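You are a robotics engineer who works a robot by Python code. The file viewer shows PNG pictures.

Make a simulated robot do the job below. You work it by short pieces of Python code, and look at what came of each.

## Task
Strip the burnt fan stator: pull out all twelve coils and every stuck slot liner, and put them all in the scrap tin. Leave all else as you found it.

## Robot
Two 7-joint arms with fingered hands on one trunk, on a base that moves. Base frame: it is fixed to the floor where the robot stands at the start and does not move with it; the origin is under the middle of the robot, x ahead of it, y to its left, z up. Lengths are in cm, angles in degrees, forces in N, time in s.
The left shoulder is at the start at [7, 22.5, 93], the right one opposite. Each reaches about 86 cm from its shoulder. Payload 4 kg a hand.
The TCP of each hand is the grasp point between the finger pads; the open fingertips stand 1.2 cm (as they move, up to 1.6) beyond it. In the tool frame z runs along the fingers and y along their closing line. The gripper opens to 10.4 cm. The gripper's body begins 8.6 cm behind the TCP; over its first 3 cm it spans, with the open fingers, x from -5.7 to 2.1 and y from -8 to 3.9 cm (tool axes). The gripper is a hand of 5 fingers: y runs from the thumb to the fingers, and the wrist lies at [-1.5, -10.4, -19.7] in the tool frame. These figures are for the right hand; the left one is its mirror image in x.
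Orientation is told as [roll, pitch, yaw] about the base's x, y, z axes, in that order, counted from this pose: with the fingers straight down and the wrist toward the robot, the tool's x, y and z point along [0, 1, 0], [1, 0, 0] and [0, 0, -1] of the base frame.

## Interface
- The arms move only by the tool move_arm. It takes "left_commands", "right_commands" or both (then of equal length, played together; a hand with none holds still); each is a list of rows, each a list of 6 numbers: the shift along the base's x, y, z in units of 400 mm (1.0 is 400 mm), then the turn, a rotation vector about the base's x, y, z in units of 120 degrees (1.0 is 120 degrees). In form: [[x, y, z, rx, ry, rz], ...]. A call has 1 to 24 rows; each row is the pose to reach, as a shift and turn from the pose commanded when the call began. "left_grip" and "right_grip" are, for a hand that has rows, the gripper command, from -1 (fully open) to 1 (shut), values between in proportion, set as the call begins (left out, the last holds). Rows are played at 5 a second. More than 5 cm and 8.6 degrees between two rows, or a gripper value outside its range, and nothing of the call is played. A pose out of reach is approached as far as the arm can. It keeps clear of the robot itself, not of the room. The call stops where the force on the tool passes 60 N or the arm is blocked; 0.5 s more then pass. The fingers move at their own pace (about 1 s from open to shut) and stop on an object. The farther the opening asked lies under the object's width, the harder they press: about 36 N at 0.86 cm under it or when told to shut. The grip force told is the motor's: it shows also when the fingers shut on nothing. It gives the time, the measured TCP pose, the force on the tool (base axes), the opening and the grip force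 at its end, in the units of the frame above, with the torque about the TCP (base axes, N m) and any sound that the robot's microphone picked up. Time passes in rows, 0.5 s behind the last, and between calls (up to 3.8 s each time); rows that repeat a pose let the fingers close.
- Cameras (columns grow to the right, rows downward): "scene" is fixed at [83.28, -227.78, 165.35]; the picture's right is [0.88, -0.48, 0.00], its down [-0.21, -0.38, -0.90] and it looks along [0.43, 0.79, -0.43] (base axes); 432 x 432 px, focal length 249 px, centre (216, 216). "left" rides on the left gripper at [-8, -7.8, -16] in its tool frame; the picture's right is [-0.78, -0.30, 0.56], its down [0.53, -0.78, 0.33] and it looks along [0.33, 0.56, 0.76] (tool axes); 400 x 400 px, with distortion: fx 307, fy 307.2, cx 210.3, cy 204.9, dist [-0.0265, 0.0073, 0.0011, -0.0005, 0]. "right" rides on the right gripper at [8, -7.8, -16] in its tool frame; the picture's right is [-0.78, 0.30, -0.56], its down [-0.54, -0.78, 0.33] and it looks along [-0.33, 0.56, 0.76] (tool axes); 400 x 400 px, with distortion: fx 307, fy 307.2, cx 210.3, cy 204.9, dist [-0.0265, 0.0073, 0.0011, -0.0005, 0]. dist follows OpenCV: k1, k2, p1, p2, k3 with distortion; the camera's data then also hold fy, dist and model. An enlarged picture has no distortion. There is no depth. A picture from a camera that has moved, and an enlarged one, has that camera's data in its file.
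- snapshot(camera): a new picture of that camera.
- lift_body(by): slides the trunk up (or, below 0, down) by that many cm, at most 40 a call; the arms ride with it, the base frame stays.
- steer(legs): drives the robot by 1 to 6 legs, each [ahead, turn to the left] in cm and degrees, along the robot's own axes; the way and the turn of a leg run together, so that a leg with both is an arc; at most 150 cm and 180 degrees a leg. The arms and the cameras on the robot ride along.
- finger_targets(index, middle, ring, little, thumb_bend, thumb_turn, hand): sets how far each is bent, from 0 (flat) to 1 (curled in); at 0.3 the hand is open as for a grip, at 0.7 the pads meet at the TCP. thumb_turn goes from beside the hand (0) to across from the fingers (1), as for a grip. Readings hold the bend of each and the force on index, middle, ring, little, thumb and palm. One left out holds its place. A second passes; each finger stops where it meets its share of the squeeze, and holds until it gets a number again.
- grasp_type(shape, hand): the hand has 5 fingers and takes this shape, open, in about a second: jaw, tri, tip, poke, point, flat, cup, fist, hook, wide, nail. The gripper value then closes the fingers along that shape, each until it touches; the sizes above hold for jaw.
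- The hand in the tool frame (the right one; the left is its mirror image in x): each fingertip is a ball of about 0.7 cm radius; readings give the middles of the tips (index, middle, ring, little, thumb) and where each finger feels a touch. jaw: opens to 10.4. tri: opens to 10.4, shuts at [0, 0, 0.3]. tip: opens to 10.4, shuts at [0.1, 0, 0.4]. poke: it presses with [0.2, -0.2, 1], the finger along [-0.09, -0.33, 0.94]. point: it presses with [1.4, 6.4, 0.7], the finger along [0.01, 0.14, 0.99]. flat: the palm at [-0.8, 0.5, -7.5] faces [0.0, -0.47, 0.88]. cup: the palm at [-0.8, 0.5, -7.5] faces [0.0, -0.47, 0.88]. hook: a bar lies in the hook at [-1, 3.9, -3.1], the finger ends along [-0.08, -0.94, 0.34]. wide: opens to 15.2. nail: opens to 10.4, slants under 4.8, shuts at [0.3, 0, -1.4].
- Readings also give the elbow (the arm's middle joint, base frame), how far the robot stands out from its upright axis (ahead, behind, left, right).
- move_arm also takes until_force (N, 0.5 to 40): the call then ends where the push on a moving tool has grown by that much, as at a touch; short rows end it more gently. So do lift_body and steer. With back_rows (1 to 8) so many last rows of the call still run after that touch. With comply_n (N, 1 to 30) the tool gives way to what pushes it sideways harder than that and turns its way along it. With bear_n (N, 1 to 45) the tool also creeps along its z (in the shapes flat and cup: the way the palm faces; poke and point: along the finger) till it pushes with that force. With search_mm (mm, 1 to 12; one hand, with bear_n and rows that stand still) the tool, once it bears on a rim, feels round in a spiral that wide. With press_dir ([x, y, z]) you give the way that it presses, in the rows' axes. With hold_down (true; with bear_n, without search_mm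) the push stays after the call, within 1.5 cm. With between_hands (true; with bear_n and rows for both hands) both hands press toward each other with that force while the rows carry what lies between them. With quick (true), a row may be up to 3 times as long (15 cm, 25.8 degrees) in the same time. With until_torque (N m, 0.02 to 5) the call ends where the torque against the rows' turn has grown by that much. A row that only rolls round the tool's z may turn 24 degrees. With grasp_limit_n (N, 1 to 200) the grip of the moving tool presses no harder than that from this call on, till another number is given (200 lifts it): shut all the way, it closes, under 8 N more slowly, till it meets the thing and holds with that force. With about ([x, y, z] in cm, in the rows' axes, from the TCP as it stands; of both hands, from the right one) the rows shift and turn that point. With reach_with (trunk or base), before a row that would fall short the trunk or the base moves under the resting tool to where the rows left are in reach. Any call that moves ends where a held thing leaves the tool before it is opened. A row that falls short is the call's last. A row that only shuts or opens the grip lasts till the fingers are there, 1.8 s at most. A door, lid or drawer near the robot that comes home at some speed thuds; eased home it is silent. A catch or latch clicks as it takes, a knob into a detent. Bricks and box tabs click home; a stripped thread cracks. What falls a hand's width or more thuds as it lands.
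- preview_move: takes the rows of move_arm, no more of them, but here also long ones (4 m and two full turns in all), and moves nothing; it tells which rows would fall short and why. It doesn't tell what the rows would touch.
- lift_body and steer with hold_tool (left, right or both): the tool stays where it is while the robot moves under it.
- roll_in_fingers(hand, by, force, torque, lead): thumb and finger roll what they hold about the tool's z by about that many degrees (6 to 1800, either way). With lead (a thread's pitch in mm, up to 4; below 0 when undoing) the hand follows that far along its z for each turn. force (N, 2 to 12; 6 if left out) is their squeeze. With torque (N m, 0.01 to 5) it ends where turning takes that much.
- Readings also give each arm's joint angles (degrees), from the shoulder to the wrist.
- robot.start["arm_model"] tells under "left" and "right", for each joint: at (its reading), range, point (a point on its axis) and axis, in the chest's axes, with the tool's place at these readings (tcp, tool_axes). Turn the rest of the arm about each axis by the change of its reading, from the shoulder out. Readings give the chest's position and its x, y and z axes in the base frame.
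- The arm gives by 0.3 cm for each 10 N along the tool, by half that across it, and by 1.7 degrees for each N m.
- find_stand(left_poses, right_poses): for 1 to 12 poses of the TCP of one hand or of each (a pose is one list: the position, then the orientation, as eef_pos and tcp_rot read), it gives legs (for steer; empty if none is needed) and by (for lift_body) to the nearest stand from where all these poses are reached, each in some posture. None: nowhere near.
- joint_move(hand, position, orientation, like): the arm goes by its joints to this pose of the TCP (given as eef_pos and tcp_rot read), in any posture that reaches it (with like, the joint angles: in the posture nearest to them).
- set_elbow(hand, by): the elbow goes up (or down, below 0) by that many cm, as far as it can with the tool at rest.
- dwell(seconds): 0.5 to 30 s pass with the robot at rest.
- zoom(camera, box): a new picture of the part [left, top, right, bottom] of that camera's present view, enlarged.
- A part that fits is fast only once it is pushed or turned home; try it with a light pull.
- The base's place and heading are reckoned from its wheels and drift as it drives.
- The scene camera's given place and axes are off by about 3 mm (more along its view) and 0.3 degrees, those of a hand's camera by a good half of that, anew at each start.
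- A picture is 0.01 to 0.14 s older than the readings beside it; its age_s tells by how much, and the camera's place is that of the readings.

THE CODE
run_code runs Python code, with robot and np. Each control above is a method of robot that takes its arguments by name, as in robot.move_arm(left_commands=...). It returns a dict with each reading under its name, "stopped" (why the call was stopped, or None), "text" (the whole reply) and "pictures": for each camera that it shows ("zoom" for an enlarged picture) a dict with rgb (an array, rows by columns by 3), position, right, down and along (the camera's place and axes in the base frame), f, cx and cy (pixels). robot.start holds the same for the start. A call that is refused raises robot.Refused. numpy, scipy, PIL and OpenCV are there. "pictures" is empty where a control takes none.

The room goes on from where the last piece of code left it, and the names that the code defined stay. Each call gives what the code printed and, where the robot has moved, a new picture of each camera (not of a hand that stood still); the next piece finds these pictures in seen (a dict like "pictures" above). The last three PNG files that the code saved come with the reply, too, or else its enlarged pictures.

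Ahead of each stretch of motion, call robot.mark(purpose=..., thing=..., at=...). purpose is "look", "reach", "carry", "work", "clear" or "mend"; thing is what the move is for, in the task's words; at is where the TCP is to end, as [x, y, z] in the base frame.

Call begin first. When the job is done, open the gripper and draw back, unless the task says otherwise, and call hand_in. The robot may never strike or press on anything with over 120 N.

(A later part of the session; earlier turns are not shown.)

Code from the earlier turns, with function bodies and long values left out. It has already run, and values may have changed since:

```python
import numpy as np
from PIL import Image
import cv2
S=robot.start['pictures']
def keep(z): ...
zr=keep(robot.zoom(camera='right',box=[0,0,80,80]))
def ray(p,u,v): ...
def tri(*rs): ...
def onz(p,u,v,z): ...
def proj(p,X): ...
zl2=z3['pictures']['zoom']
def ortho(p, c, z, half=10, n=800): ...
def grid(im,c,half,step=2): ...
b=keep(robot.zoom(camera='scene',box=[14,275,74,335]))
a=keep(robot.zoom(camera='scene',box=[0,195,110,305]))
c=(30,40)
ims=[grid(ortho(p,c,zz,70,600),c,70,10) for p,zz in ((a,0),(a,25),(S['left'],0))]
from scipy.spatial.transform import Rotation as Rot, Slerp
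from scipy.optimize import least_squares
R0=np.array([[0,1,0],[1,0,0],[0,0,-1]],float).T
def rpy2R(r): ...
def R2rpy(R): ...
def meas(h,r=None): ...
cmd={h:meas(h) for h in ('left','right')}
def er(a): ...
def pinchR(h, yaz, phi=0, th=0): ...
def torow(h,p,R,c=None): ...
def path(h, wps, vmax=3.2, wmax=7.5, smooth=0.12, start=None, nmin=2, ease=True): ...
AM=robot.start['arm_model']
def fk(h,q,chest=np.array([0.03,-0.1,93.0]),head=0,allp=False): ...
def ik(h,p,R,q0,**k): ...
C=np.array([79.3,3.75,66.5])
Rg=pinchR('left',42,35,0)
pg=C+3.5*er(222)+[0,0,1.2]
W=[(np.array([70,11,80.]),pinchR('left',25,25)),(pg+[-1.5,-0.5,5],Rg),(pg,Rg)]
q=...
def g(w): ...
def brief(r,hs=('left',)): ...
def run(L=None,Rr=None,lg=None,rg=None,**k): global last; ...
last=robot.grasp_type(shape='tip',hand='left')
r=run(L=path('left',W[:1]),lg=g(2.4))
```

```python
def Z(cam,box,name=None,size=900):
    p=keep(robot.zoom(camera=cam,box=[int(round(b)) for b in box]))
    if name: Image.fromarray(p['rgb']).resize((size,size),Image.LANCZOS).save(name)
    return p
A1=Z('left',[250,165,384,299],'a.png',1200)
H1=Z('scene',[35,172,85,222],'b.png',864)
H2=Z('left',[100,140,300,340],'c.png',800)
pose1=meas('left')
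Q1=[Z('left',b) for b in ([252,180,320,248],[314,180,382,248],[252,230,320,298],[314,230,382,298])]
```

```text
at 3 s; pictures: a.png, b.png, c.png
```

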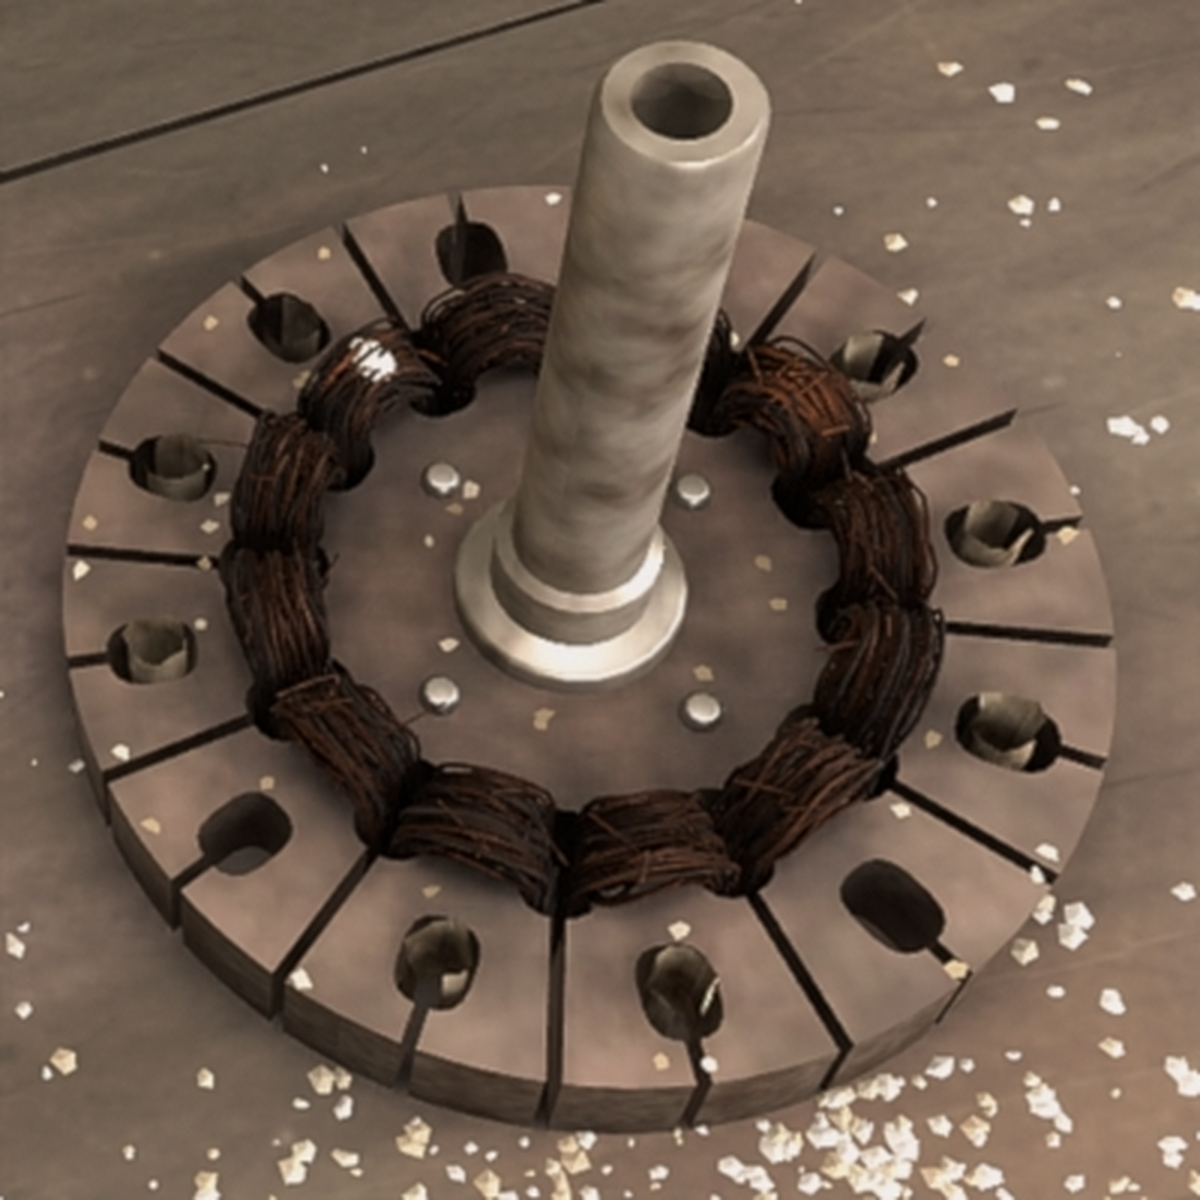

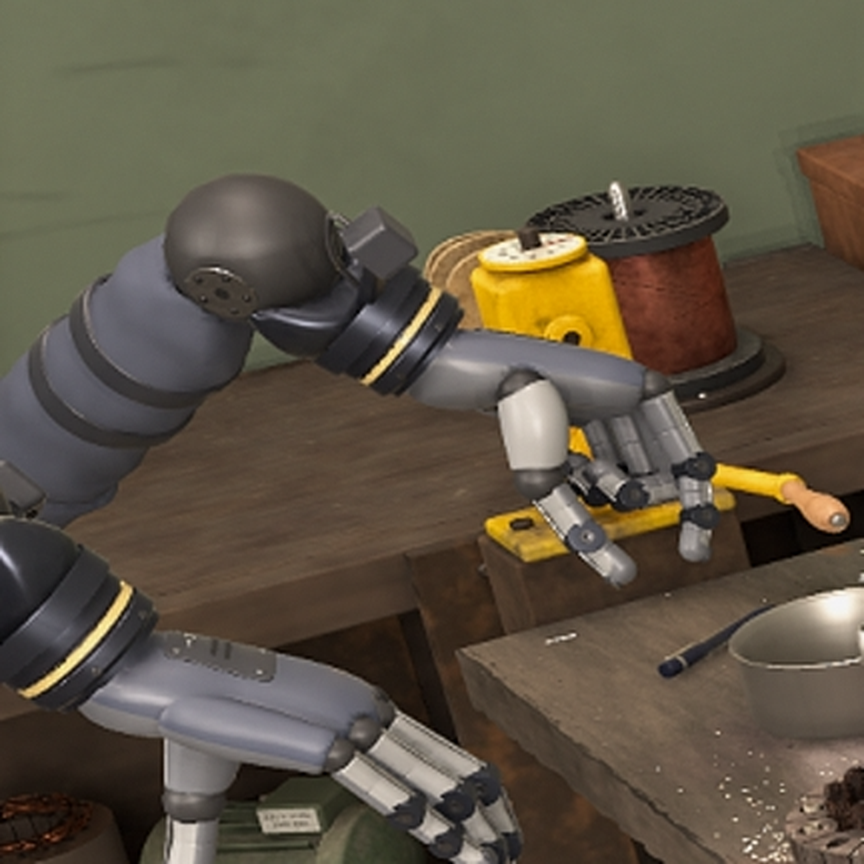

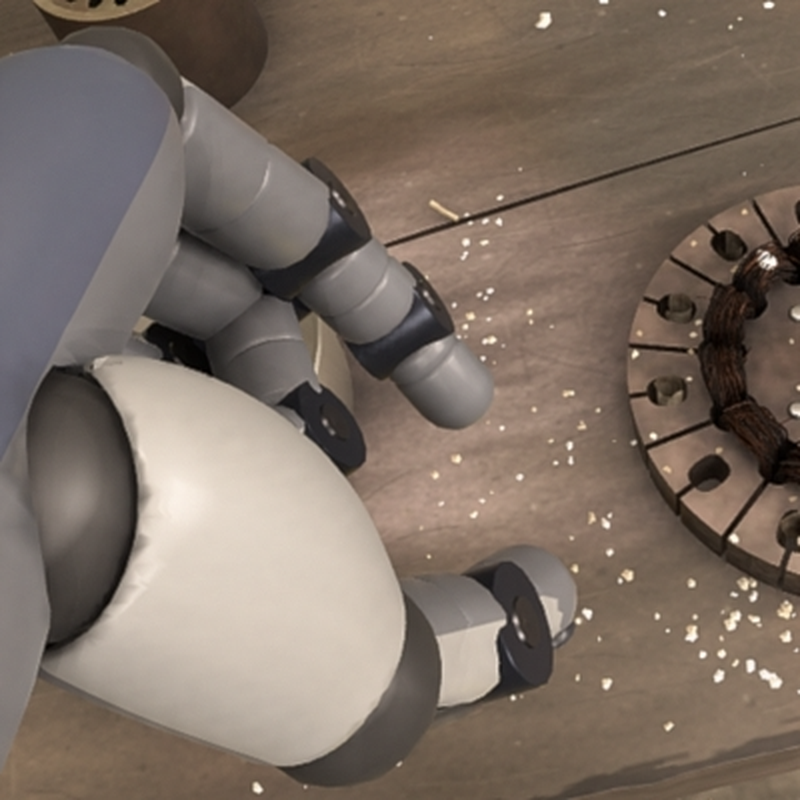

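```python
def d3(x,k=3): return (np.array(x,float)+0.5)/k-0.5
obsA={87:(68,550),102:(70,663),117:(107,777),132:(175,885),147:(278,980),162:(408,1052),177:(553,1085),192:(704,1083),207:(846,1048),222:(966,977),237:(1055,880),252:(1104,765),267:(1112,640),282:(1080,522),297:(1015,413),312:(922,322),327:(815,252),12:(458,195),27:(343,228),42:(241,282),57:(159,355),72:(100,447)}
obs=[(A1,a,d3(uv)) for a,uv in obsA.items()]
obs+=[(zl2,a,np.array(uv,float)) for a,uv in {132:(268,333),147:(323,326),162:(381,308),117:(222,329),102:(184,314),87:(157,291),72:(141,262),57:(139,228),42:(149,193),27:(170,156)}.items()]
obsR=[(zr,a,np.array(uv,float)) for a,uv in {222:(84,147),237:(168,157),252:(240,151),267:(294,131),282:(329,96),297:(342,53)}.items()]
def fit(obs):
    def f(x): return np.concatenate([proj(p,x[:3]+x[3]*er(a+x[4]))[0]-uv for p,a,uv in obs])
    s=least_squares(f,[79.3,3.75,66.5,6.1,0]);return s.x,np.sqrt(np.mean(s.fun**2))
print(fit(obs)); print(fit(obs+obsR))
x,_=fit(obs+obsR);C=x[:3];PH=x[4];RS=x[3]
def pol(P): d=np.array(P)-C; return np.round([np.hypot(d[0],d[1]),np.degrees(np.arctan2(d[1],d[0]))%360,d[2]],2)
for n,uv in dict(e132=(245,833),e222=(892,905),o222=(935,945),i222=(852,868),s1=(868,930),s2=(917,880),in177=(567,812),out177=(562,915)).items(): print(n,pol(onz(A1,*d3(uv),C[2])))
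# shaft top
o,d=ray(A1,*d3((685,100)));print('top',tri((o,d),(C,np.array([0,0,1.]))))
print('bottom', tri(ray(A1,*d3((542,1125))),(C+RS*er(177+PH),np.array([0,0,1.]))), tri(ray(zr,160,217),(C+RS*er(237+PH),np.array([0,0,1.]))))
# finger joints
p1,R1=pose1
def tl(P): return ((P-p1)@R1).round(2)
for n,(a,b) in dict(iPIP=((703,468),(346,200)),iDIP=((704,517),(429,298)),tIP=((587,538),(527,622)),itip=((696,547),(447,382)),ttip=((620,569),(530,593)),iMCP=((652,382),(120,95))).items():
    X,e=tri(ray(H1,*d3(a,2)),ray(H2,*d3(b,2)));print(n,tl(X),np.round(e,2))
im=grid(ortho(A1,C,C[2],7,900),C,7,1);Image.fromarray(im).save('o.png')
Image.fromarray(np.vstack([np.hstack([Q1[0]['rgb'],Q1[1]['rgb']]),np.hstack([Q1[2]['rgb'],Q1[3]['rgb']])])).resize((1400,1400),Image.LANCZOS).save('a.png')
zr3=Z('right',[0,0,67,67],'b.png',1000)
```

```text
(array([78.95270144,  3.66254167, 66.54995995,  6.12074084, -0.99963743]), np.float64(1.5868296089955483))
(array([78.89015348,  3.69148342, 66.64928282,  6.10369173, -0.97714313]), np.float64(1.5499775602893198))
e132 [  5.01 131.57   0.  ]
e222 [  5.08 221.57   0.  ]
o222 [  5.68 221.62   0.  ]
i222 [  4.51 221.48   0.  ]
s1 [  5.14 216.9    0.  ]
s2 [  5.06 226.44   0.  ]
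in177 [  2.86 178.49   0.  ]
out177 [  4.14 177.37   0.  ]
top (array([78.88326012,  3.66376986, 76.6328799 ]), [0.028558014509694273, 0.028558014509689204])
bottom (array([72.78692218,  4.07554115, 65.1130847 ]), [0.041785954025833585, 0.04178595402583265]) (array([75.47625047, -1.36463422, 64.88833753]), [0.006103607902683405, 0.006103607902686873])
iPIP [-1.21  2.95 -3.09] [0.37 0.37]
iDIP [-0.81  2.22 -0.74] [0.44 0.44]
tIP [-0.74 -3.31 -1.31] [0.43 0.43]
itip [0.03 1.55 0.57] [0.42 0.42]
ttip [-0.05 -2.28  0.59] [0.41 0.41]
iMCP [-1.44  2.19 -7.87] [0.22 0.22]
at 3 s; pictures: o.png, a.png, b.png
```

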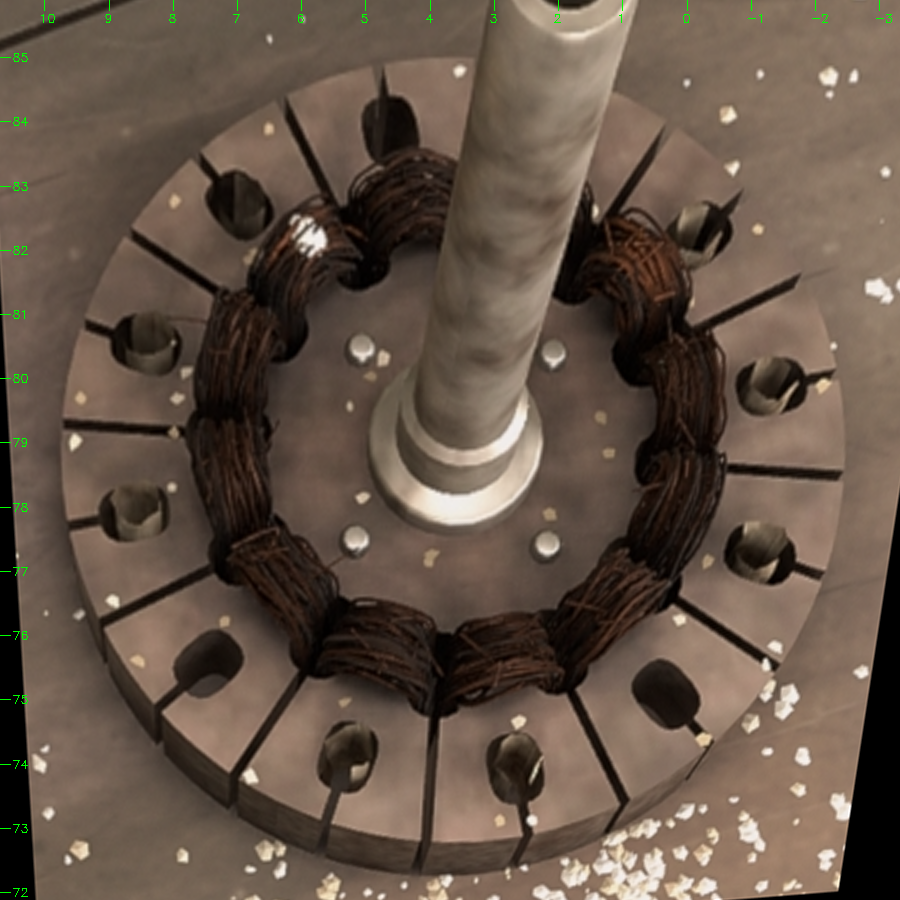

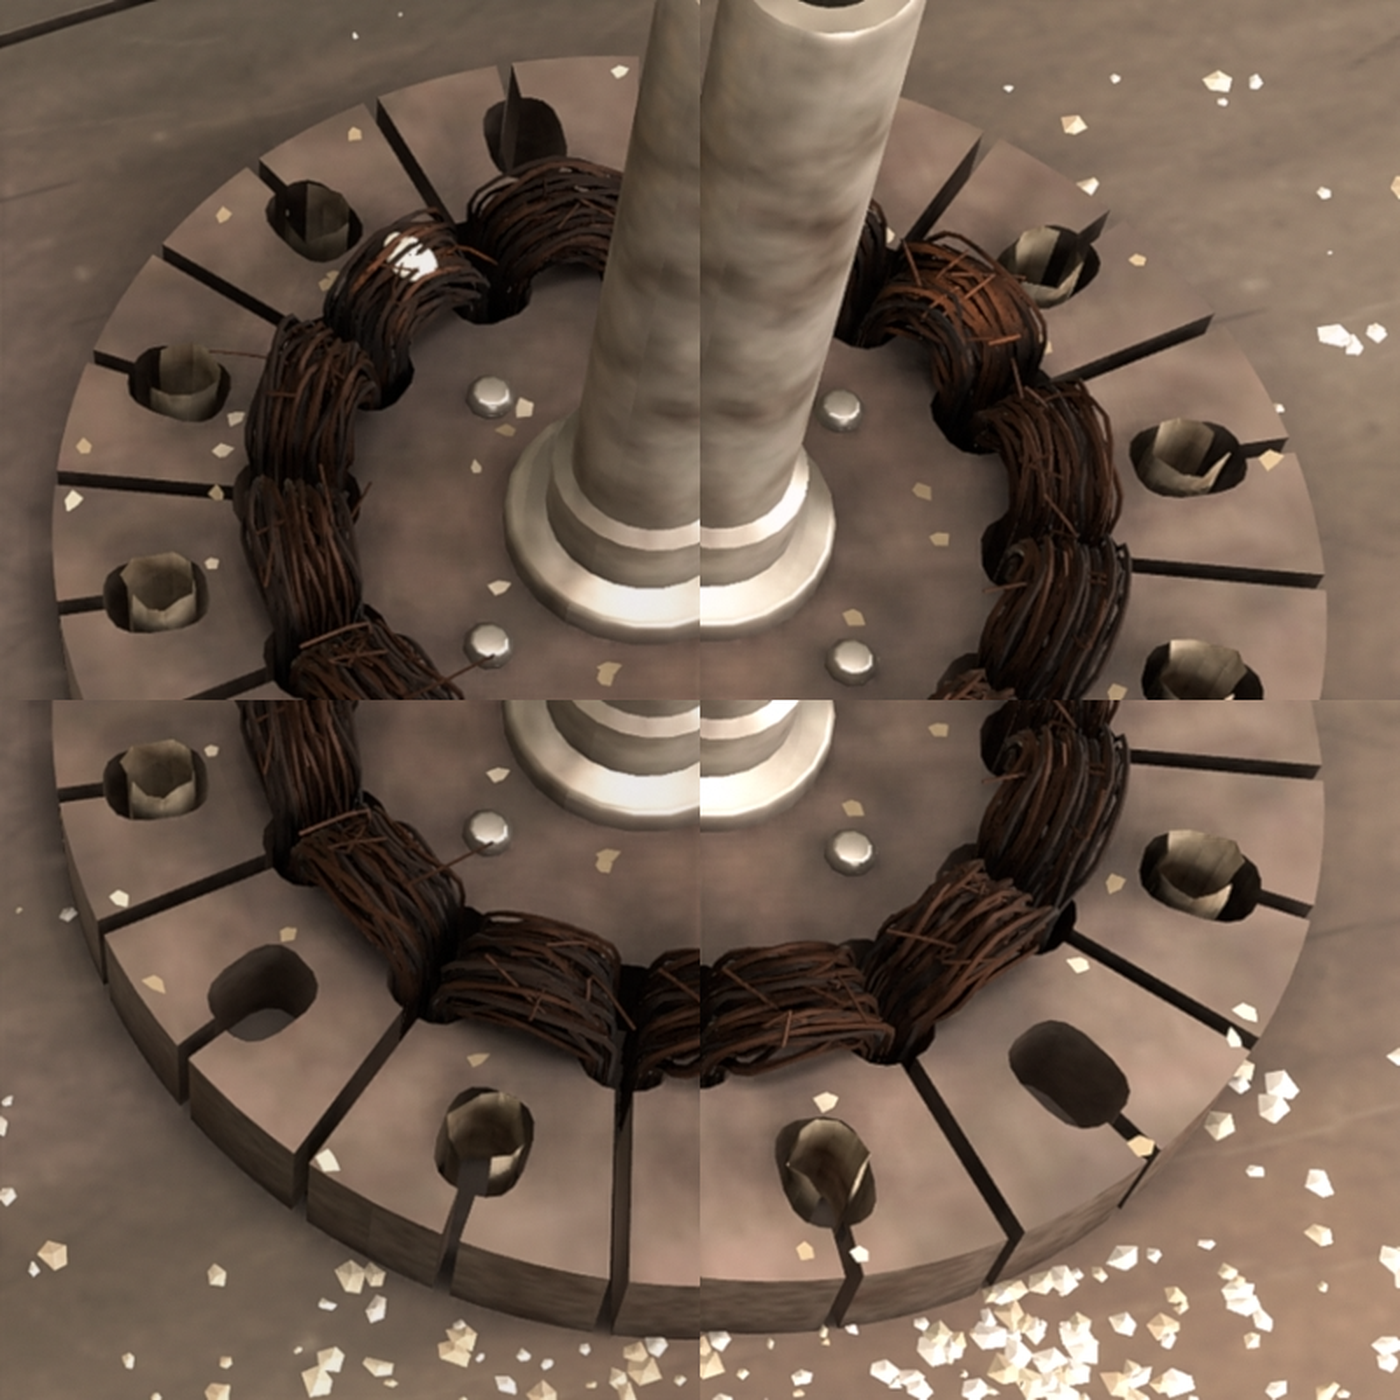

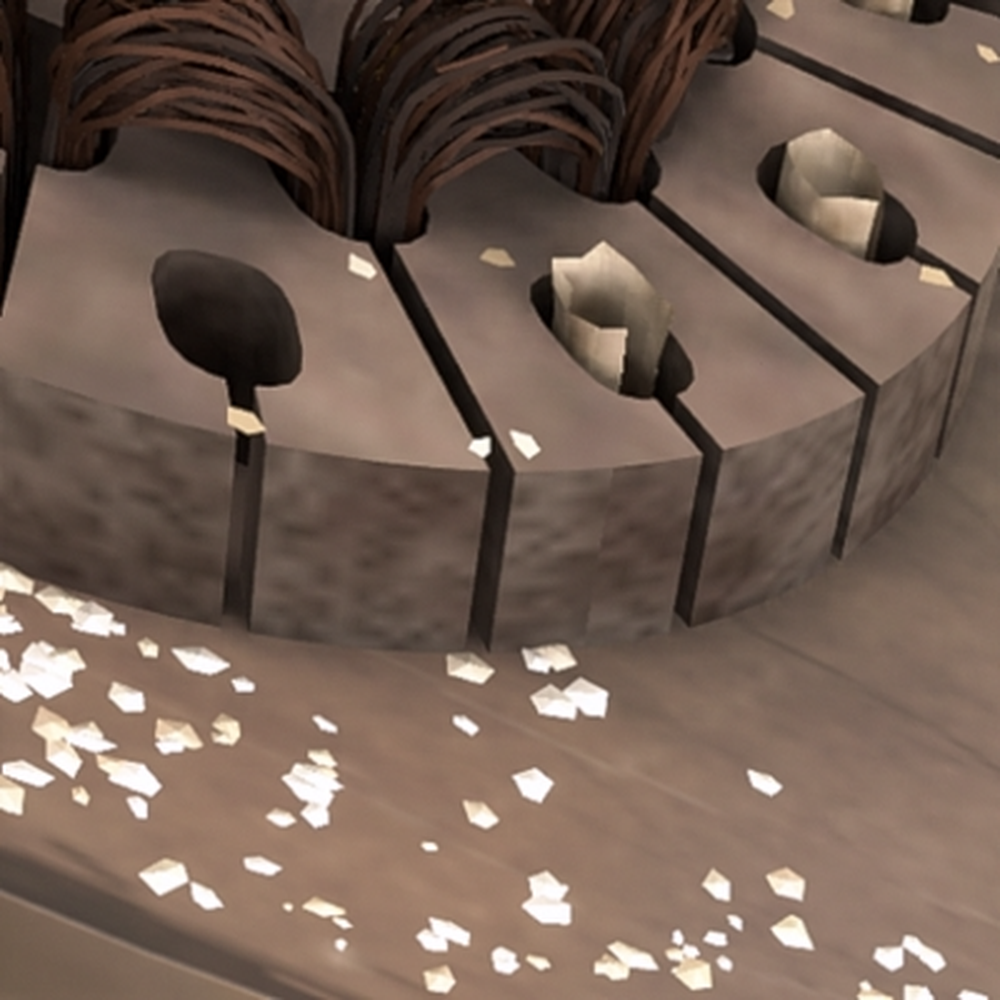

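```python
im=np.array(Image.fromarray(H2['rgb']).resize((1200,1200),Image.LANCZOS))
def up(uv,k): return (np.array(uv)+0.5)*k-0.5
for t in (last['left_fingertips'][0],last['left_fingertips'][4],[-0.05,2.54,-1.0],[-0.35,3.27,-3.36],[0.1,-3.0,-1.58],[0,-4.2,-4.6],[0,0,0]):
    P=p1+R1@t;uv=up(proj(H2,P)[0],3);rad=0.7*H2['f']*3/((P-H2['position'])@H2['along'])
    cv2.circle(im,tuple(int(v) for v in uv),int(rad),(0,255,0),1);cv2.circle(im,tuple(int(v) for v in uv),2,(255,0,0),-1)
Image.fromarray(im).save('a.png')
# coil and liner heights from the right camera
def dz(uv): return d3(uv,2.5)
for n,uv,rr in (('coil front low',(510,140),3.95),('coil front top',(500,75),3.95),('coil222 low',(200,115),3.95),('coil222 top',(200,50),3.95),('liner corner',(625,328),5.42),('liner back',(603,243),4.8)):
    o,d=ray(zr3,*dz(uv));ts=np.linspace(35,50,3000);P=o+ts[:,None]*d;rad=np.hypot(*(P-C)[:,:2].T);i=np.argmax(rad<rr);print(n,pol(P[i]))
def handcaps(h,w):
    s=1 if h=='left' else -1;d=(w-2.2)/2
    it=[0,1.8+d,0.35];dip=[-0.05,2.55+0.75*d,-1.0];pip=[-0.35,3.25+0.4*d,-3.35];mcp=[-0.9,2.4,-8]
    tt=[0,-1.8-d,0.3];ip=[0.05,-3.0-0.75*d,-1.55];tm=[0,-4.2-0.4*d,-4.6];tb=[-0.6,-3.9,-9]
    L=[(it,it,.7),(it,dip,.72),(dip,pip,.8),(pip,mcp,.9),(tt,tt,.72),(tt,ip,.8),(ip,tm,.95),(tm,tb,1.5)]
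    for x,zz in ((1.0,0),(2.8,-0.5),(4.5,-1.2)):
        L+=[([x,2.4,-8+zz*.5],[x,2.2,-3.3+zz],.9),([x,2.2,-3.3+zz],[x,0,-3.3+zz],.8),([x,0,-3.3+zz],[x-.2,-0.6,-4.7+zz],.7),([x,2.2,-8.3],[x*.8,-6,-12.3],1.4)]
    L+=[([-0.9,2.2,-8.3],[-0.5,-6,-12.3],1.4),([1.5,-6.5,-14.5],[1.5,-10.4,-19.7],4.0),([-8,-7.8,-16],[-8,-7.8,-17],2.2)]
    return [(np.array(a)*[s,1,1],np.array(b)*[s,1,1],r) for a,b,r in L]
def clear(h,p,R,w):
    out=[];low=[]
    for a,b,r in handcaps(h,w):
        P=p+(a+np.linspace(0,1,12)[:,None]*(b-a))@R.T-C
        rad=np.hypot(P[:,0],P[:,1]);dr=np.maximum(rad-0.85,0);dzz=np.maximum(P[:,2]-10,0)
        d1=np.hypot(dr,dzz)-r;d2=np.hypot(np.maximum(rad-1.05,0),np.maximum(P[:,2]-0.8,0))-r
        out.append(min(d1.min(),d2.min()));low.append((P[:,2]-r).min())
    return np.array(out),np.array(low)
def coilpose(h,a,mode,phi,inc,dt=0,hz=1.1,rc=3.4):
    # pinch line radial in plan, inner tip raised by inc deg; lean phi about the pinch line
    s=1 if h=='left' else -1
    R=pinchR(h,a+180 if mode=='i' else a,phi,inc if mode=='i' else -inc)
    lean=-R[:,2];t=er(a+90);t=t*np.sign(t@lean)
    mid=C+rc*er(a)+dt*t+[0,0,hz]
    return mid-R@[0,0,0.33],R
print(coilpose('left',221,'i',35,15)[1].round(2))
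for mode,phis in (('i',(0,20,30,40,50)),('t',(-40,-30,0,30,40,50))):
  for phi in phis:
    s=''
    for inc in (5,10,15,20,25,30):
        p,R=coilpose('left',221,mode,phi,inc,0.2)
        c1,l1=clear('left',p,R,1.7);c2,l2=clear('left',p,R,1.1)
        s+=f'| {inc}: {c1.min():.2f}({c1.argmin()}) {c2.min():.2f} low {l1[8:].min():.1f} '
    print(mode,phi,s)
```

```text
coil front low [  3.95 249.85   0.63]
coil front top [  3.95 247.68   1.21]
coil222 low [  3.95 219.92   0.61]
coil222 top [  3.95 219.52   1.14]
liner corner [  5.42 247.96   0.49]
liner back [  4.8  251.16   0.56]
[[-0.43  0.73  0.54]
 [ 0.72  0.63 -0.29]
 [-0.55  0.26 -0.79]]
i 0 | 5: -0.90(3) -0.86 low 3.9 | 10: -0.80(3) -0.68 low 3.9 | 15: -0.33(3) -0.22 low 3.8 | 20: 0.00(2) 0.14 low 3.7 | 25: 0.19(2) 0.39 low 3.6 | 30: 0.37(2) 0.57 low 3.4 
i 20 | 5: -0.48(3) -0.42 low 3.2 | 10: -0.29(3) -0.22 low 3.2 | 15: -0.08(2) 0.05 low 3.1 | 20: 0.07(2) 0.27 low 3.0 | 25: 0.24(2) 0.44 low 2.9 | 30: 0.43(2) 0.62 low 2.8 
i 30 | 5: -0.24(2) -0.06 low 2.2 | 10: -0.13(2) 0.06 low 2.2 | 15: -0.01(2) 0.18 low 2.2 | 20: 0.13(2) 0.32 low 2.1 | 25: 0.29(2) 0.48 low 2.1 | 30: 0.46(2) 0.64 low 2.0 
i 40 | 5: -0.12(2) 0.05 low 1.1 | 10: -0.03(2) 0.14 low 1.1 | 15: 0.07(2) 0.25 low 1.1 | 20: 0.19(2) 0.37 low 1.1 | 25: 0.33(2) 0.51 low 1.0 | 30: 0.48(1) 0.66 low 1.0 
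i 50 | 5: -0.02(2) 0.15 low -0.0 | 10: 0.06(2) 0.22 low -0.0 | 15: 0.15(2) 0.32 low -0.0 | 20: 0.25(2) 0.42 low -0.0 | 25: 0.37(1) 0.54 low -0.0 | 30: 0.47(1) 0.67 low 0.0 
t -40 | 5: -0.25(6) -0.13 low 3.4 | 10: -0.17(6) -0.04 low 3.2 | 15: -0.07(6) 0.08 low 2.9 | 20: 0.06(6) 0.21 low 2.7 | 25: 0.21(6) 0.37 low 2.4 | 30: 0.38(6) 0.54 low 2.1 
t -30 | 5: -0.48(6) -0.34 low 3.6 | 10: -0.37(6) -0.22 low 3.4 | 15: -0.24(6) -0.08 low 3.2 | 20: -0.08(6) 0.09 low 2.9 | 25: 0.10(6) 0.27 low 2.6 | 30: 0.30(6) 0.47 low 2.3 
t 0 | 5: -1.50(7) -1.50 low 3.6 | 10: -1.50(7) -1.50 low 3.4 | 15: -1.50(7) -1.49 low 3.1 | 20: -1.10(7) -0.99 low 2.9 | 25: -0.57(7) -0.46 low 2.6 | 30: -0.03(7) 0.08 low 2.2 
t 30 | 5: -0.41(6) -0.27 low 1.9 | 10: -0.31(6) -0.16 low 1.7 | 15: -0.19(6) -0.03 low 1.5 | 20: -0.04(6) 0.12 low 1.3 | 25: 0.13(6) 0.30 low 1.0 | 30: 0.33(6) 0.49 low 0.8 
t 40 | 5: -0.18(6) -0.07 low 0.8 | 10: -0.11(6) 0.02 low 0.6 | 15: -0.01(6) 0.12 low 0.4 | 20: 0.10(6) 0.25 low 0.2 | 25: 0.25(6) 0.39 low 0.0 | 30: 0.39(5) 0.56 low -0.2 
t 50 | 5: -0.06(5) 0.11 low -0.3 | 10: 0.00(5) 0.18 low -0.5 | 15: 0.08(5) 0.26 low -0.7 | 20: 0.17(5) 0.36 low -0.9 | 25: 0.27(5) 0.48 low -1.0 | 30: 0.37(5) 0.59 low -1.2
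at 3 s; pictures: a.png
```

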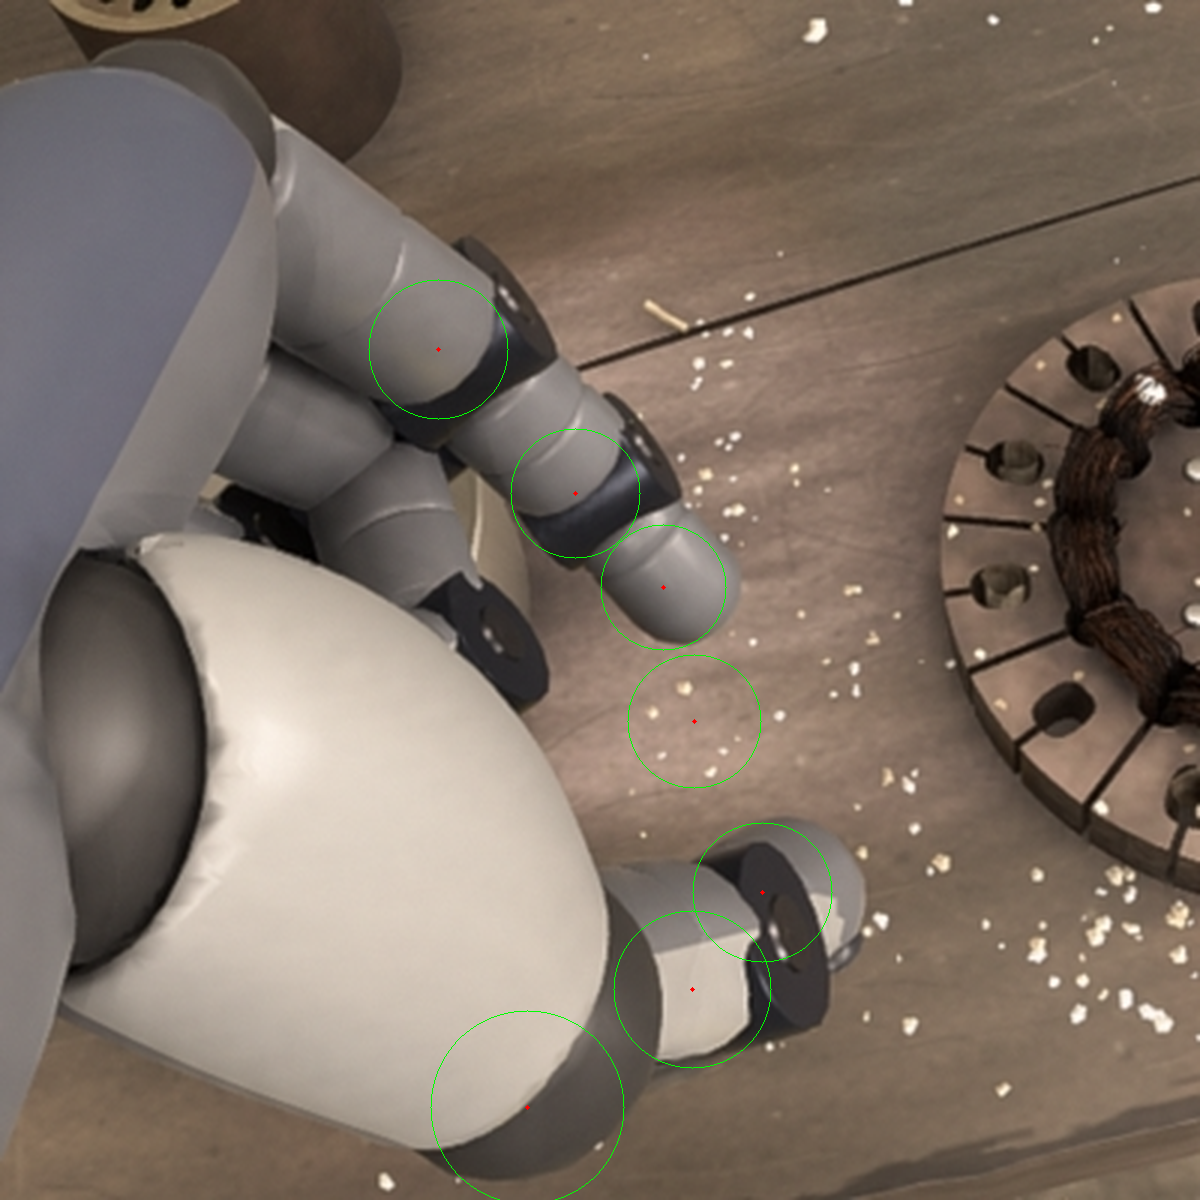

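```python
def chk(h,rows,w):
    cs=[clear(h,p,R,w) for p,R in rows]
    return [round(float(c[0].min()),2) for c in cs]
pg,Rg=coilpose('left',221,'i',40,15,0.2,hz=1.1)
hov=pg+0.6*er(221)+[0,0,2.5]
rows=path('left',[(pg+3.5*er(200)+[0,0,6],Rg),(hov,Rg)],vmax=2.6)
cl=chk('left',rows,1.8);print(len(rows),cl,pg)
assert min(cl)>0.4
robot.mark(purpose='reach',thing='coil of the fan stator',at=list(pg))
r=run(L=rows,lg=g(1.85));brief(r);print(cmd['left'][0],R2rpy(cmd['left'][1]))
A2=Z('left',[130,160,330,360],'a.png',1200);pose2=meas('left')
H3=Z('scene',[62,190,106,234],'b.png',864)
```

```text
9 [8.73, 6.98, 5.46, 4.34, 3.7, 3.19, 2.13, 1.05, 0.55] [76.00438672  1.72898889 67.99346372]
t 5.4 stopped None
left [75.46, 1.28, 70.54] [-40.0, -14.6, 40.8] F [0.0, 0.1, 0.3] T [0.01, 0.02, -0.01] w 1.94 gf 0.0
  tips [[0.02, 1.64, 0.44], [0.92, -0.44, -4.65], [2.46, -0.65, -5.47], [3.76, -0.81, -6.17], [0.02, -1.76, 0.38]] bend [0.63, 0.93, 0.95, 0.96, 0.63, 1.0] ff [0.0, 0.0, 0.0, 0.0, 0.0, 0.1] q [54.4, 5.7, -51.4, 72.3, -7.7, -66.4, 101.5]
[75.55156097  1.33535347 70.49346372] [-40. -15.  41.]
at 5 s; pictures: scene, left, a.png, b.png
```

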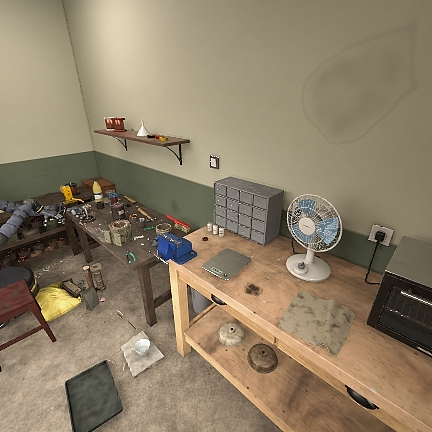

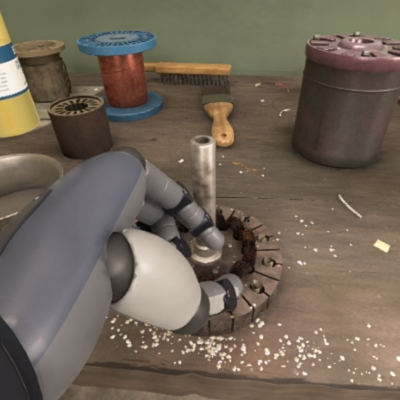

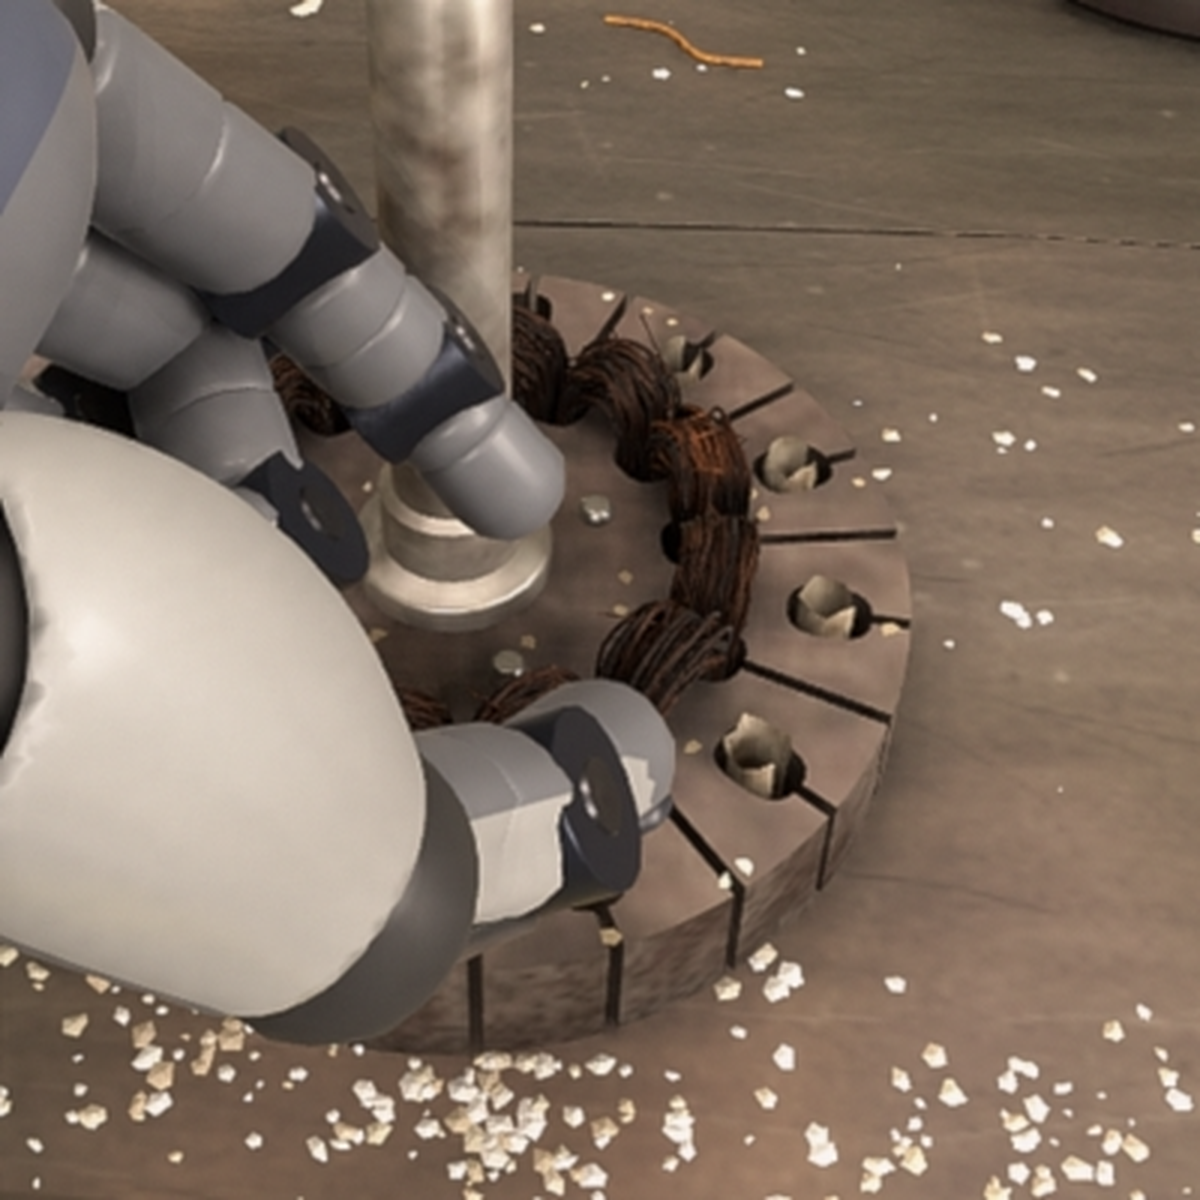

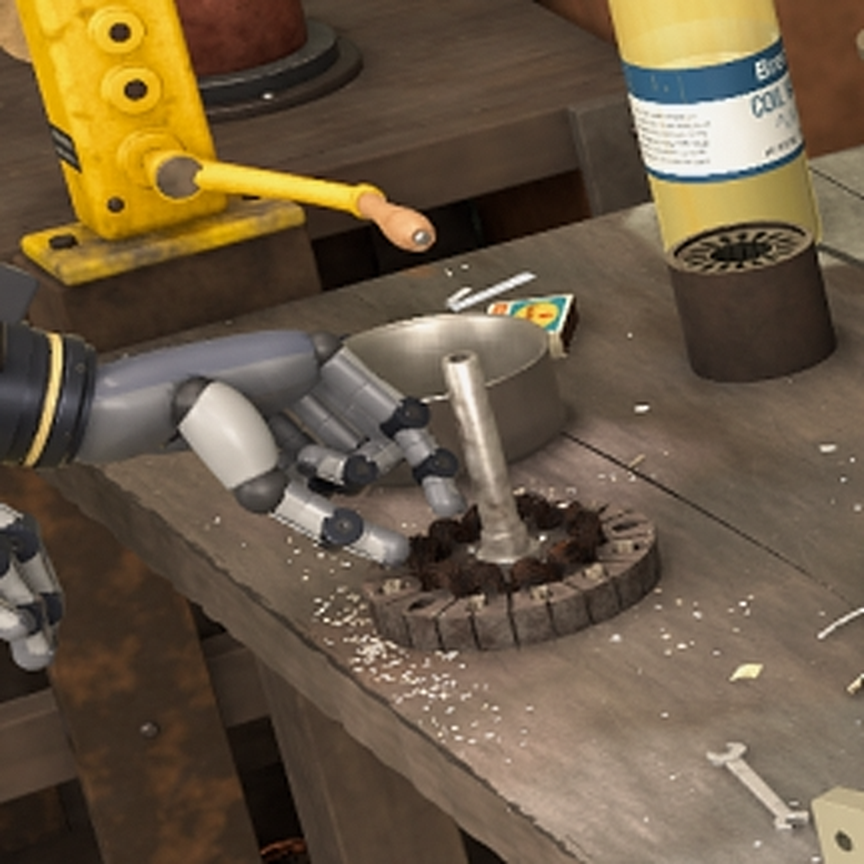

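```python
obs2=[(A2,a,d3(uv)) for a,uv in {207:(475,958),222:(617,945),237:(738,893),252:(832,812),267:(887,718),282:(908,622),297:(895,533),312:(854,453),327:(791,385),342:(715,335),357:(626,297),12:(533,277)}.items()]
def adj(p,m):
    # m: shift (camera axes, cm) and turn (camera axes, deg) of the mount
    B=np.stack([p['right'],p['down'],p['along']],1);q=dict(p)
    q['position']=p['position']+B@m[:3];B2=B@Rot.from_rotvec(m[3:6],degrees=True).as_matrix()
    q['right'],q['down'],q['along']=B2.T;return q
p2,R2=pose2
tipobs=[(A2,p2+R2@last['left_fingertips'][0],d3((505,478))),(A2,p2+R2@last['left_fingertips'][4],d3((603,755)))]
def bundle(obsL,obsR,wt=0):
    def f(x):
        mL,mR=x[5:11],x[11:17];res=[]
        for ob,m in ((obsL,mL),(obsR,mR)):
            for p,a,uv in ob: res.append((proj(adj(p,m),x[:3]+x[3]*er(a+x[4]))[0]-uv)/1.0)
        for p,X,uv in tipobs: res.append(wt*(proj(adj(p,mL),X)[0]-uv))
        res.append(x[5:]/0.17*1.5)
        return np.concatenate(res)
    s=least_squares(f,np.r_[C,6.1,-1,np.zeros(12)]);return s.x,np.sqrt(np.mean(s.fun**2))
print(fit(obs+obs2))
for wt in (0,1):
    x,e=bundle(obs+obs2,obsR,wt);print(x.round(2),e,[(proj(adj(p,x[5:11]),X)[0]-uv).round(1) for p,X,uv in tipobs])
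print([(proj(p,X)[0]-uv).round(1) for p,X,uv in tipobs],A2['f'])
```

```text
(array([78.80746748,  3.75075561, 66.86509859,  6.06577912, -0.61512705]), np.float64(2.2671424367426036))
[ 7.859e+01  3.780e+00  6.730e+01  6.020e+00 -9.300e-01 -1.200e-01
 -2.000e-02 -3.600e-01  1.700e-01 -4.000e-02  1.500e-01 -8.000e-02
 -2.900e-01 -1.100e-01  1.300e-01 -1.000e-01  9.000e-02] 1.0508698159900147 [array([4. , 6.9]), array([4.3, 7.4])]
[ 7.847e+01  3.610e+00  6.723e+01  6.040e+00 -9.500e-01 -3.000e-02
  1.900e-01 -5.200e-01  2.900e-01  1.000e-02  1.200e-01 -5.000e-02
 -1.300e-01 -9.000e-02  4.000e-02 -5.000e-02  7.000e-02] 1.1140598047215888 [array([0.7, 1.3]), array([0.4, 0.3])]
[array([0.1, 5.7]), array([0.4, 8. ])] 609.2
at 5 s; pictures: none, as the robot has not moved
```

```python
sn=robot.snapshot(camera='left');print(sn.keys(),sn['text'][:600])
def camtool(p,pose): return ((p['position']-pose[0])@pose[1]).round(2),(np.stack([p['right'],p['down'],p['along']])@pose[1]).round(3)
print(camtool(S['left'],meas('left',robot.start)))
print(camtool(A1,pose1));print(camtool(A2,pose2));print(camtool(A2,cmd['left']));print(camtool(A1,W[0]))
print(camtool(r['pictures']['left'],pose2) if 'left' in r['pictures'] else None, A2['position'],sn['pictures']['left']['position'],seen['left']['position'])
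```

```text
dict_keys(['stopped', 'text', 'taken', 'pictures']) taken
(array([ -7.73,  -7.83, -15.99]), array([[-0.778, -0.297,  0.554],
       [ 0.534, -0.777,  0.332],
       [ 0.332,  0.554,  0.763]]))
(array([ -7.9 ,  -7.78, -15.85]), array([[-0.778, -0.296,  0.554],
       [ 0.533, -0.778,  0.333],
       [ 0.333,  0.555,  0.763]]))
(array([ -7.9 ,  -7.65, -16.04]), array([[-0.777, -0.295,  0.556],
       [ 0.534, -0.777,  0.333],
       [ 0.333,  0.556,  0.762]]))
(array([ -7.93,  -7.6 , -16.18]), array([[-0.778, -0.298,  0.553],
       [ 0.532, -0.781,  0.328],
       [ 0.334,  0.549,  0.766]]))
(array([ -7.59,  -7.84, -16.05]), array([[-0.777, -0.301,  0.553],
       [ 0.536, -0.777,  0.33 ],
       [ 0.33 ,  0.553,  0.765]]))
None [63.76 -3.19 85.42] [63.76 -3.19 85.42] [63.76 -3.19 85.42]
at 5 s; pictures: none, as the robot has not moved
```

```python
def pnp(ob,Rs):
    def f(x): return np.concatenate([proj(p,x[:3]+Rs*er(a+x[3]))[0]-uv for p,a,uv in ob])
    s=least_squares(f,np.r_[C,-1]);return s.x.round(2),round(float(np.sqrt(np.mean(s.fun**2))),2)
for Rs in (6.0,6.05,6.1,6.15):
    print(Rs,[pnp(o,Rs) for o in (obs[:22],obs[22:],obsR,obs2)])
# tips in tool frame through nominal camera
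cam0=np.array([-7.85,-7.78,-15.97]);B0=np.array([[-0.7777,-0.296,0.5545],[0.5337,-0.7773,0.3327],[0.3327,0.555,0.7627]])
def toolray(p,uv):
    d=np.array([(uv[0]-p['cx'])/p['f'],(uv[1]-p['cy'])/p['f'],1])@B0;return d/np.linalg.norm(d)
for p,uv,t in ((H2,d3((679,582)),[0,1.76,.35]),(H2,d3((790,893)),[.05,-1.85,.28]),(A2,d3((505,478)),[.02,1.64,.44]),(A2,d3((603,755)),[.02,-1.76,.38])):
    d=toolray(p,uv);X=cam0+d*((np.array(t)-cam0)@d);print(X.round(2),(X-t).round(2))
```

```text
6.0 [(array([78.68,  3.69, 67.  , -0.77]), 0.98), (array([78.34,  4.03, 67.33, -1.06]), 0.54), (array([78.12,  3.28, 67.37, -0.73]), 0.68), (array([78.86,  3.74, 66.97, -0.63]), 0.9)]
6.05 [(array([78.81,  3.66, 66.75, -0.77]), 0.98), (array([78.61,  3.9 , 67.03, -1.06]), 0.54), (array([78.36,  3.43, 67.14, -0.73]), 0.68), (array([78.99,  3.8 , 66.82, -0.63]), 0.9)]
6.1 [(array([78.94,  3.63, 66.49, -0.77]), 0.98), (array([78.87,  3.77, 66.74, -1.06]), 0.54), (array([78.61,  3.58, 66.9 , -0.73]), 0.68), (array([79.11,  3.85, 66.66, -0.63]), 0.9)]
6.15 [(array([79.07,  3.6 , 66.23, -0.77]), 0.98), (array([79.13,  3.64, 66.44, -1.06]), 0.54), (array([78.85,  3.73, 66.67, -0.73]), 0.68), (array([79.24,  3.91, 66.51, -0.63]), 0.9)]
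[-0.09  1.8   0.37] [-0.09  0.04  0.02]
[-0.08 -1.91  0.36] [-0.13 -0.06  0.08]
[-0.04  1.64  0.47] [-0.06  0.    0.03]
[-0.06 -1.71  0.4 ] [-0.08  0.05  0.02]
at 5 s; pictures: none, as the robot has not moved
```

```python
RS=6.12
def tcp_from_cam(p,h='left'):
    B=np.stack([p['right'],p['down'],p['along']],1);s=np.array([1 if h=='left' else -1,1,1])
    Bt=B0*s
    if h!='left': Bt=Bt*np.array([[-1],[1],[1]])
    R=Rot.from_matrix(B@Bt).as_matrix();return p['position']-R@(cam0*s),R
x,_=pnp(obs2,RS);tp,tR=tcp_from_cam(A2);print(x,tp,R2rpy(tR),cmd['left'][0])
Cc=x[:3]-(tp-cmd['left'][0])+Rg@[0.08,0,0]*(-1);print('in command frame',Cc)
x1,_=pnp(obs[:22],RS);tp1,_=tcp_from_cam(A1);print(x1-(tp1-W[0][0]))
C=np.array([79.12,3.82,66.55]);PH=-0.75
pg,Rg=coilpose('left',222+PH,'i',40,15,0.2,hz=1.1)
print(pg)
```

```text
[79.16  3.88 66.6  -0.63] [75.53344472  1.38576167 70.66736618] [-39.96069989 -14.65167084  40.85215896] [75.55156097  1.33535347 70.49346372]
in command frame [79.20827726  3.77460886 66.47576835]
Traceback (most recent call last):
  File "code17", line 10, in <module>
    x1,_=pnp(obs[:22],RS);tp1,_=tcp_from_cam(A1);print(x1-(tp1-W[0][0]))
                                                       ~~^^~~~~~~~~~~~~
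ValueError: operands could not be broadcast together with shapes (4,) (3,)
at 5 s; pictures: none, as the robot has not moved
```

```python
C=np.array([79.15,3.78,66.5]);PH=-0.75
pg,Rg=coilpose('left',222+PH,'i',40,15,0.2,hz=1.12)
print(pg)
rows=[(pg+0.15*er(221)+[0,0,1.8],Rg),(pg+[0,0,1.2],Rg),(pg+[0,0,.7],Rg),(pg+[0,0,.3],Rg),(pg,Rg)]
r=run(L=rows,lg=g(1.85),until_force=3);brief(r);print(r['text'][:300])
A3=Z('left',[160,200,290,330],'a.png',1000)
H3=Z('scene',[72,200,102,230],'b.png',864)
```

```text
[76.27282369  1.80493266 67.8641809 ]
t 7.3 stopped stopped in row 5 (left hand): the force on the tool changed by as much as was asked; the commanded pose now lies on the row's line, as far along as the tool got
left [75.92, 1.83, 68.33] [-39.8, -15.1, 41.2] F [-2.3, -1.0, -0.2] T [0.01, -0.02, 0.06] w 1.9 gf 0.1
  tips [[-0.08, 1.48, 0.39], [0.92, -0.44, -4.65], [2.46, -0.65, -5.47], [3.76, -0.81, -6.17], [0.02, -1.76, 0.38]] bend [0.64, 0.93, 0.95, 0.96, 0.63, 1.0] ff [3.3, 0.0, 0.1, 0.0, 0.0, 0.0] q [53.2, 5.3, -51.5, 69.3, -9.9, -63.4, 102.9]
t: 7.3
left_eef_pos: [75.92, 1.83, 68.33]
left_tcp_rot: [-39.8, -15.1, 41.2]
left_wrist_force: [-2.3, -1.0, -0.2]
left_ft_torque: [0.01, -0.02, 0.06]
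left_grip_width: 1.9
left_grip_force: 0.1
left_shape: tip
left_bend: [0.64, 0.93, 0.95, 0.96, 0.63, 1.0]
left_finger forces: [3.3, 0.0, 0.1, 0.0, 0.0,
at 7 s; pictures: scene, left, a.png, b.png
```

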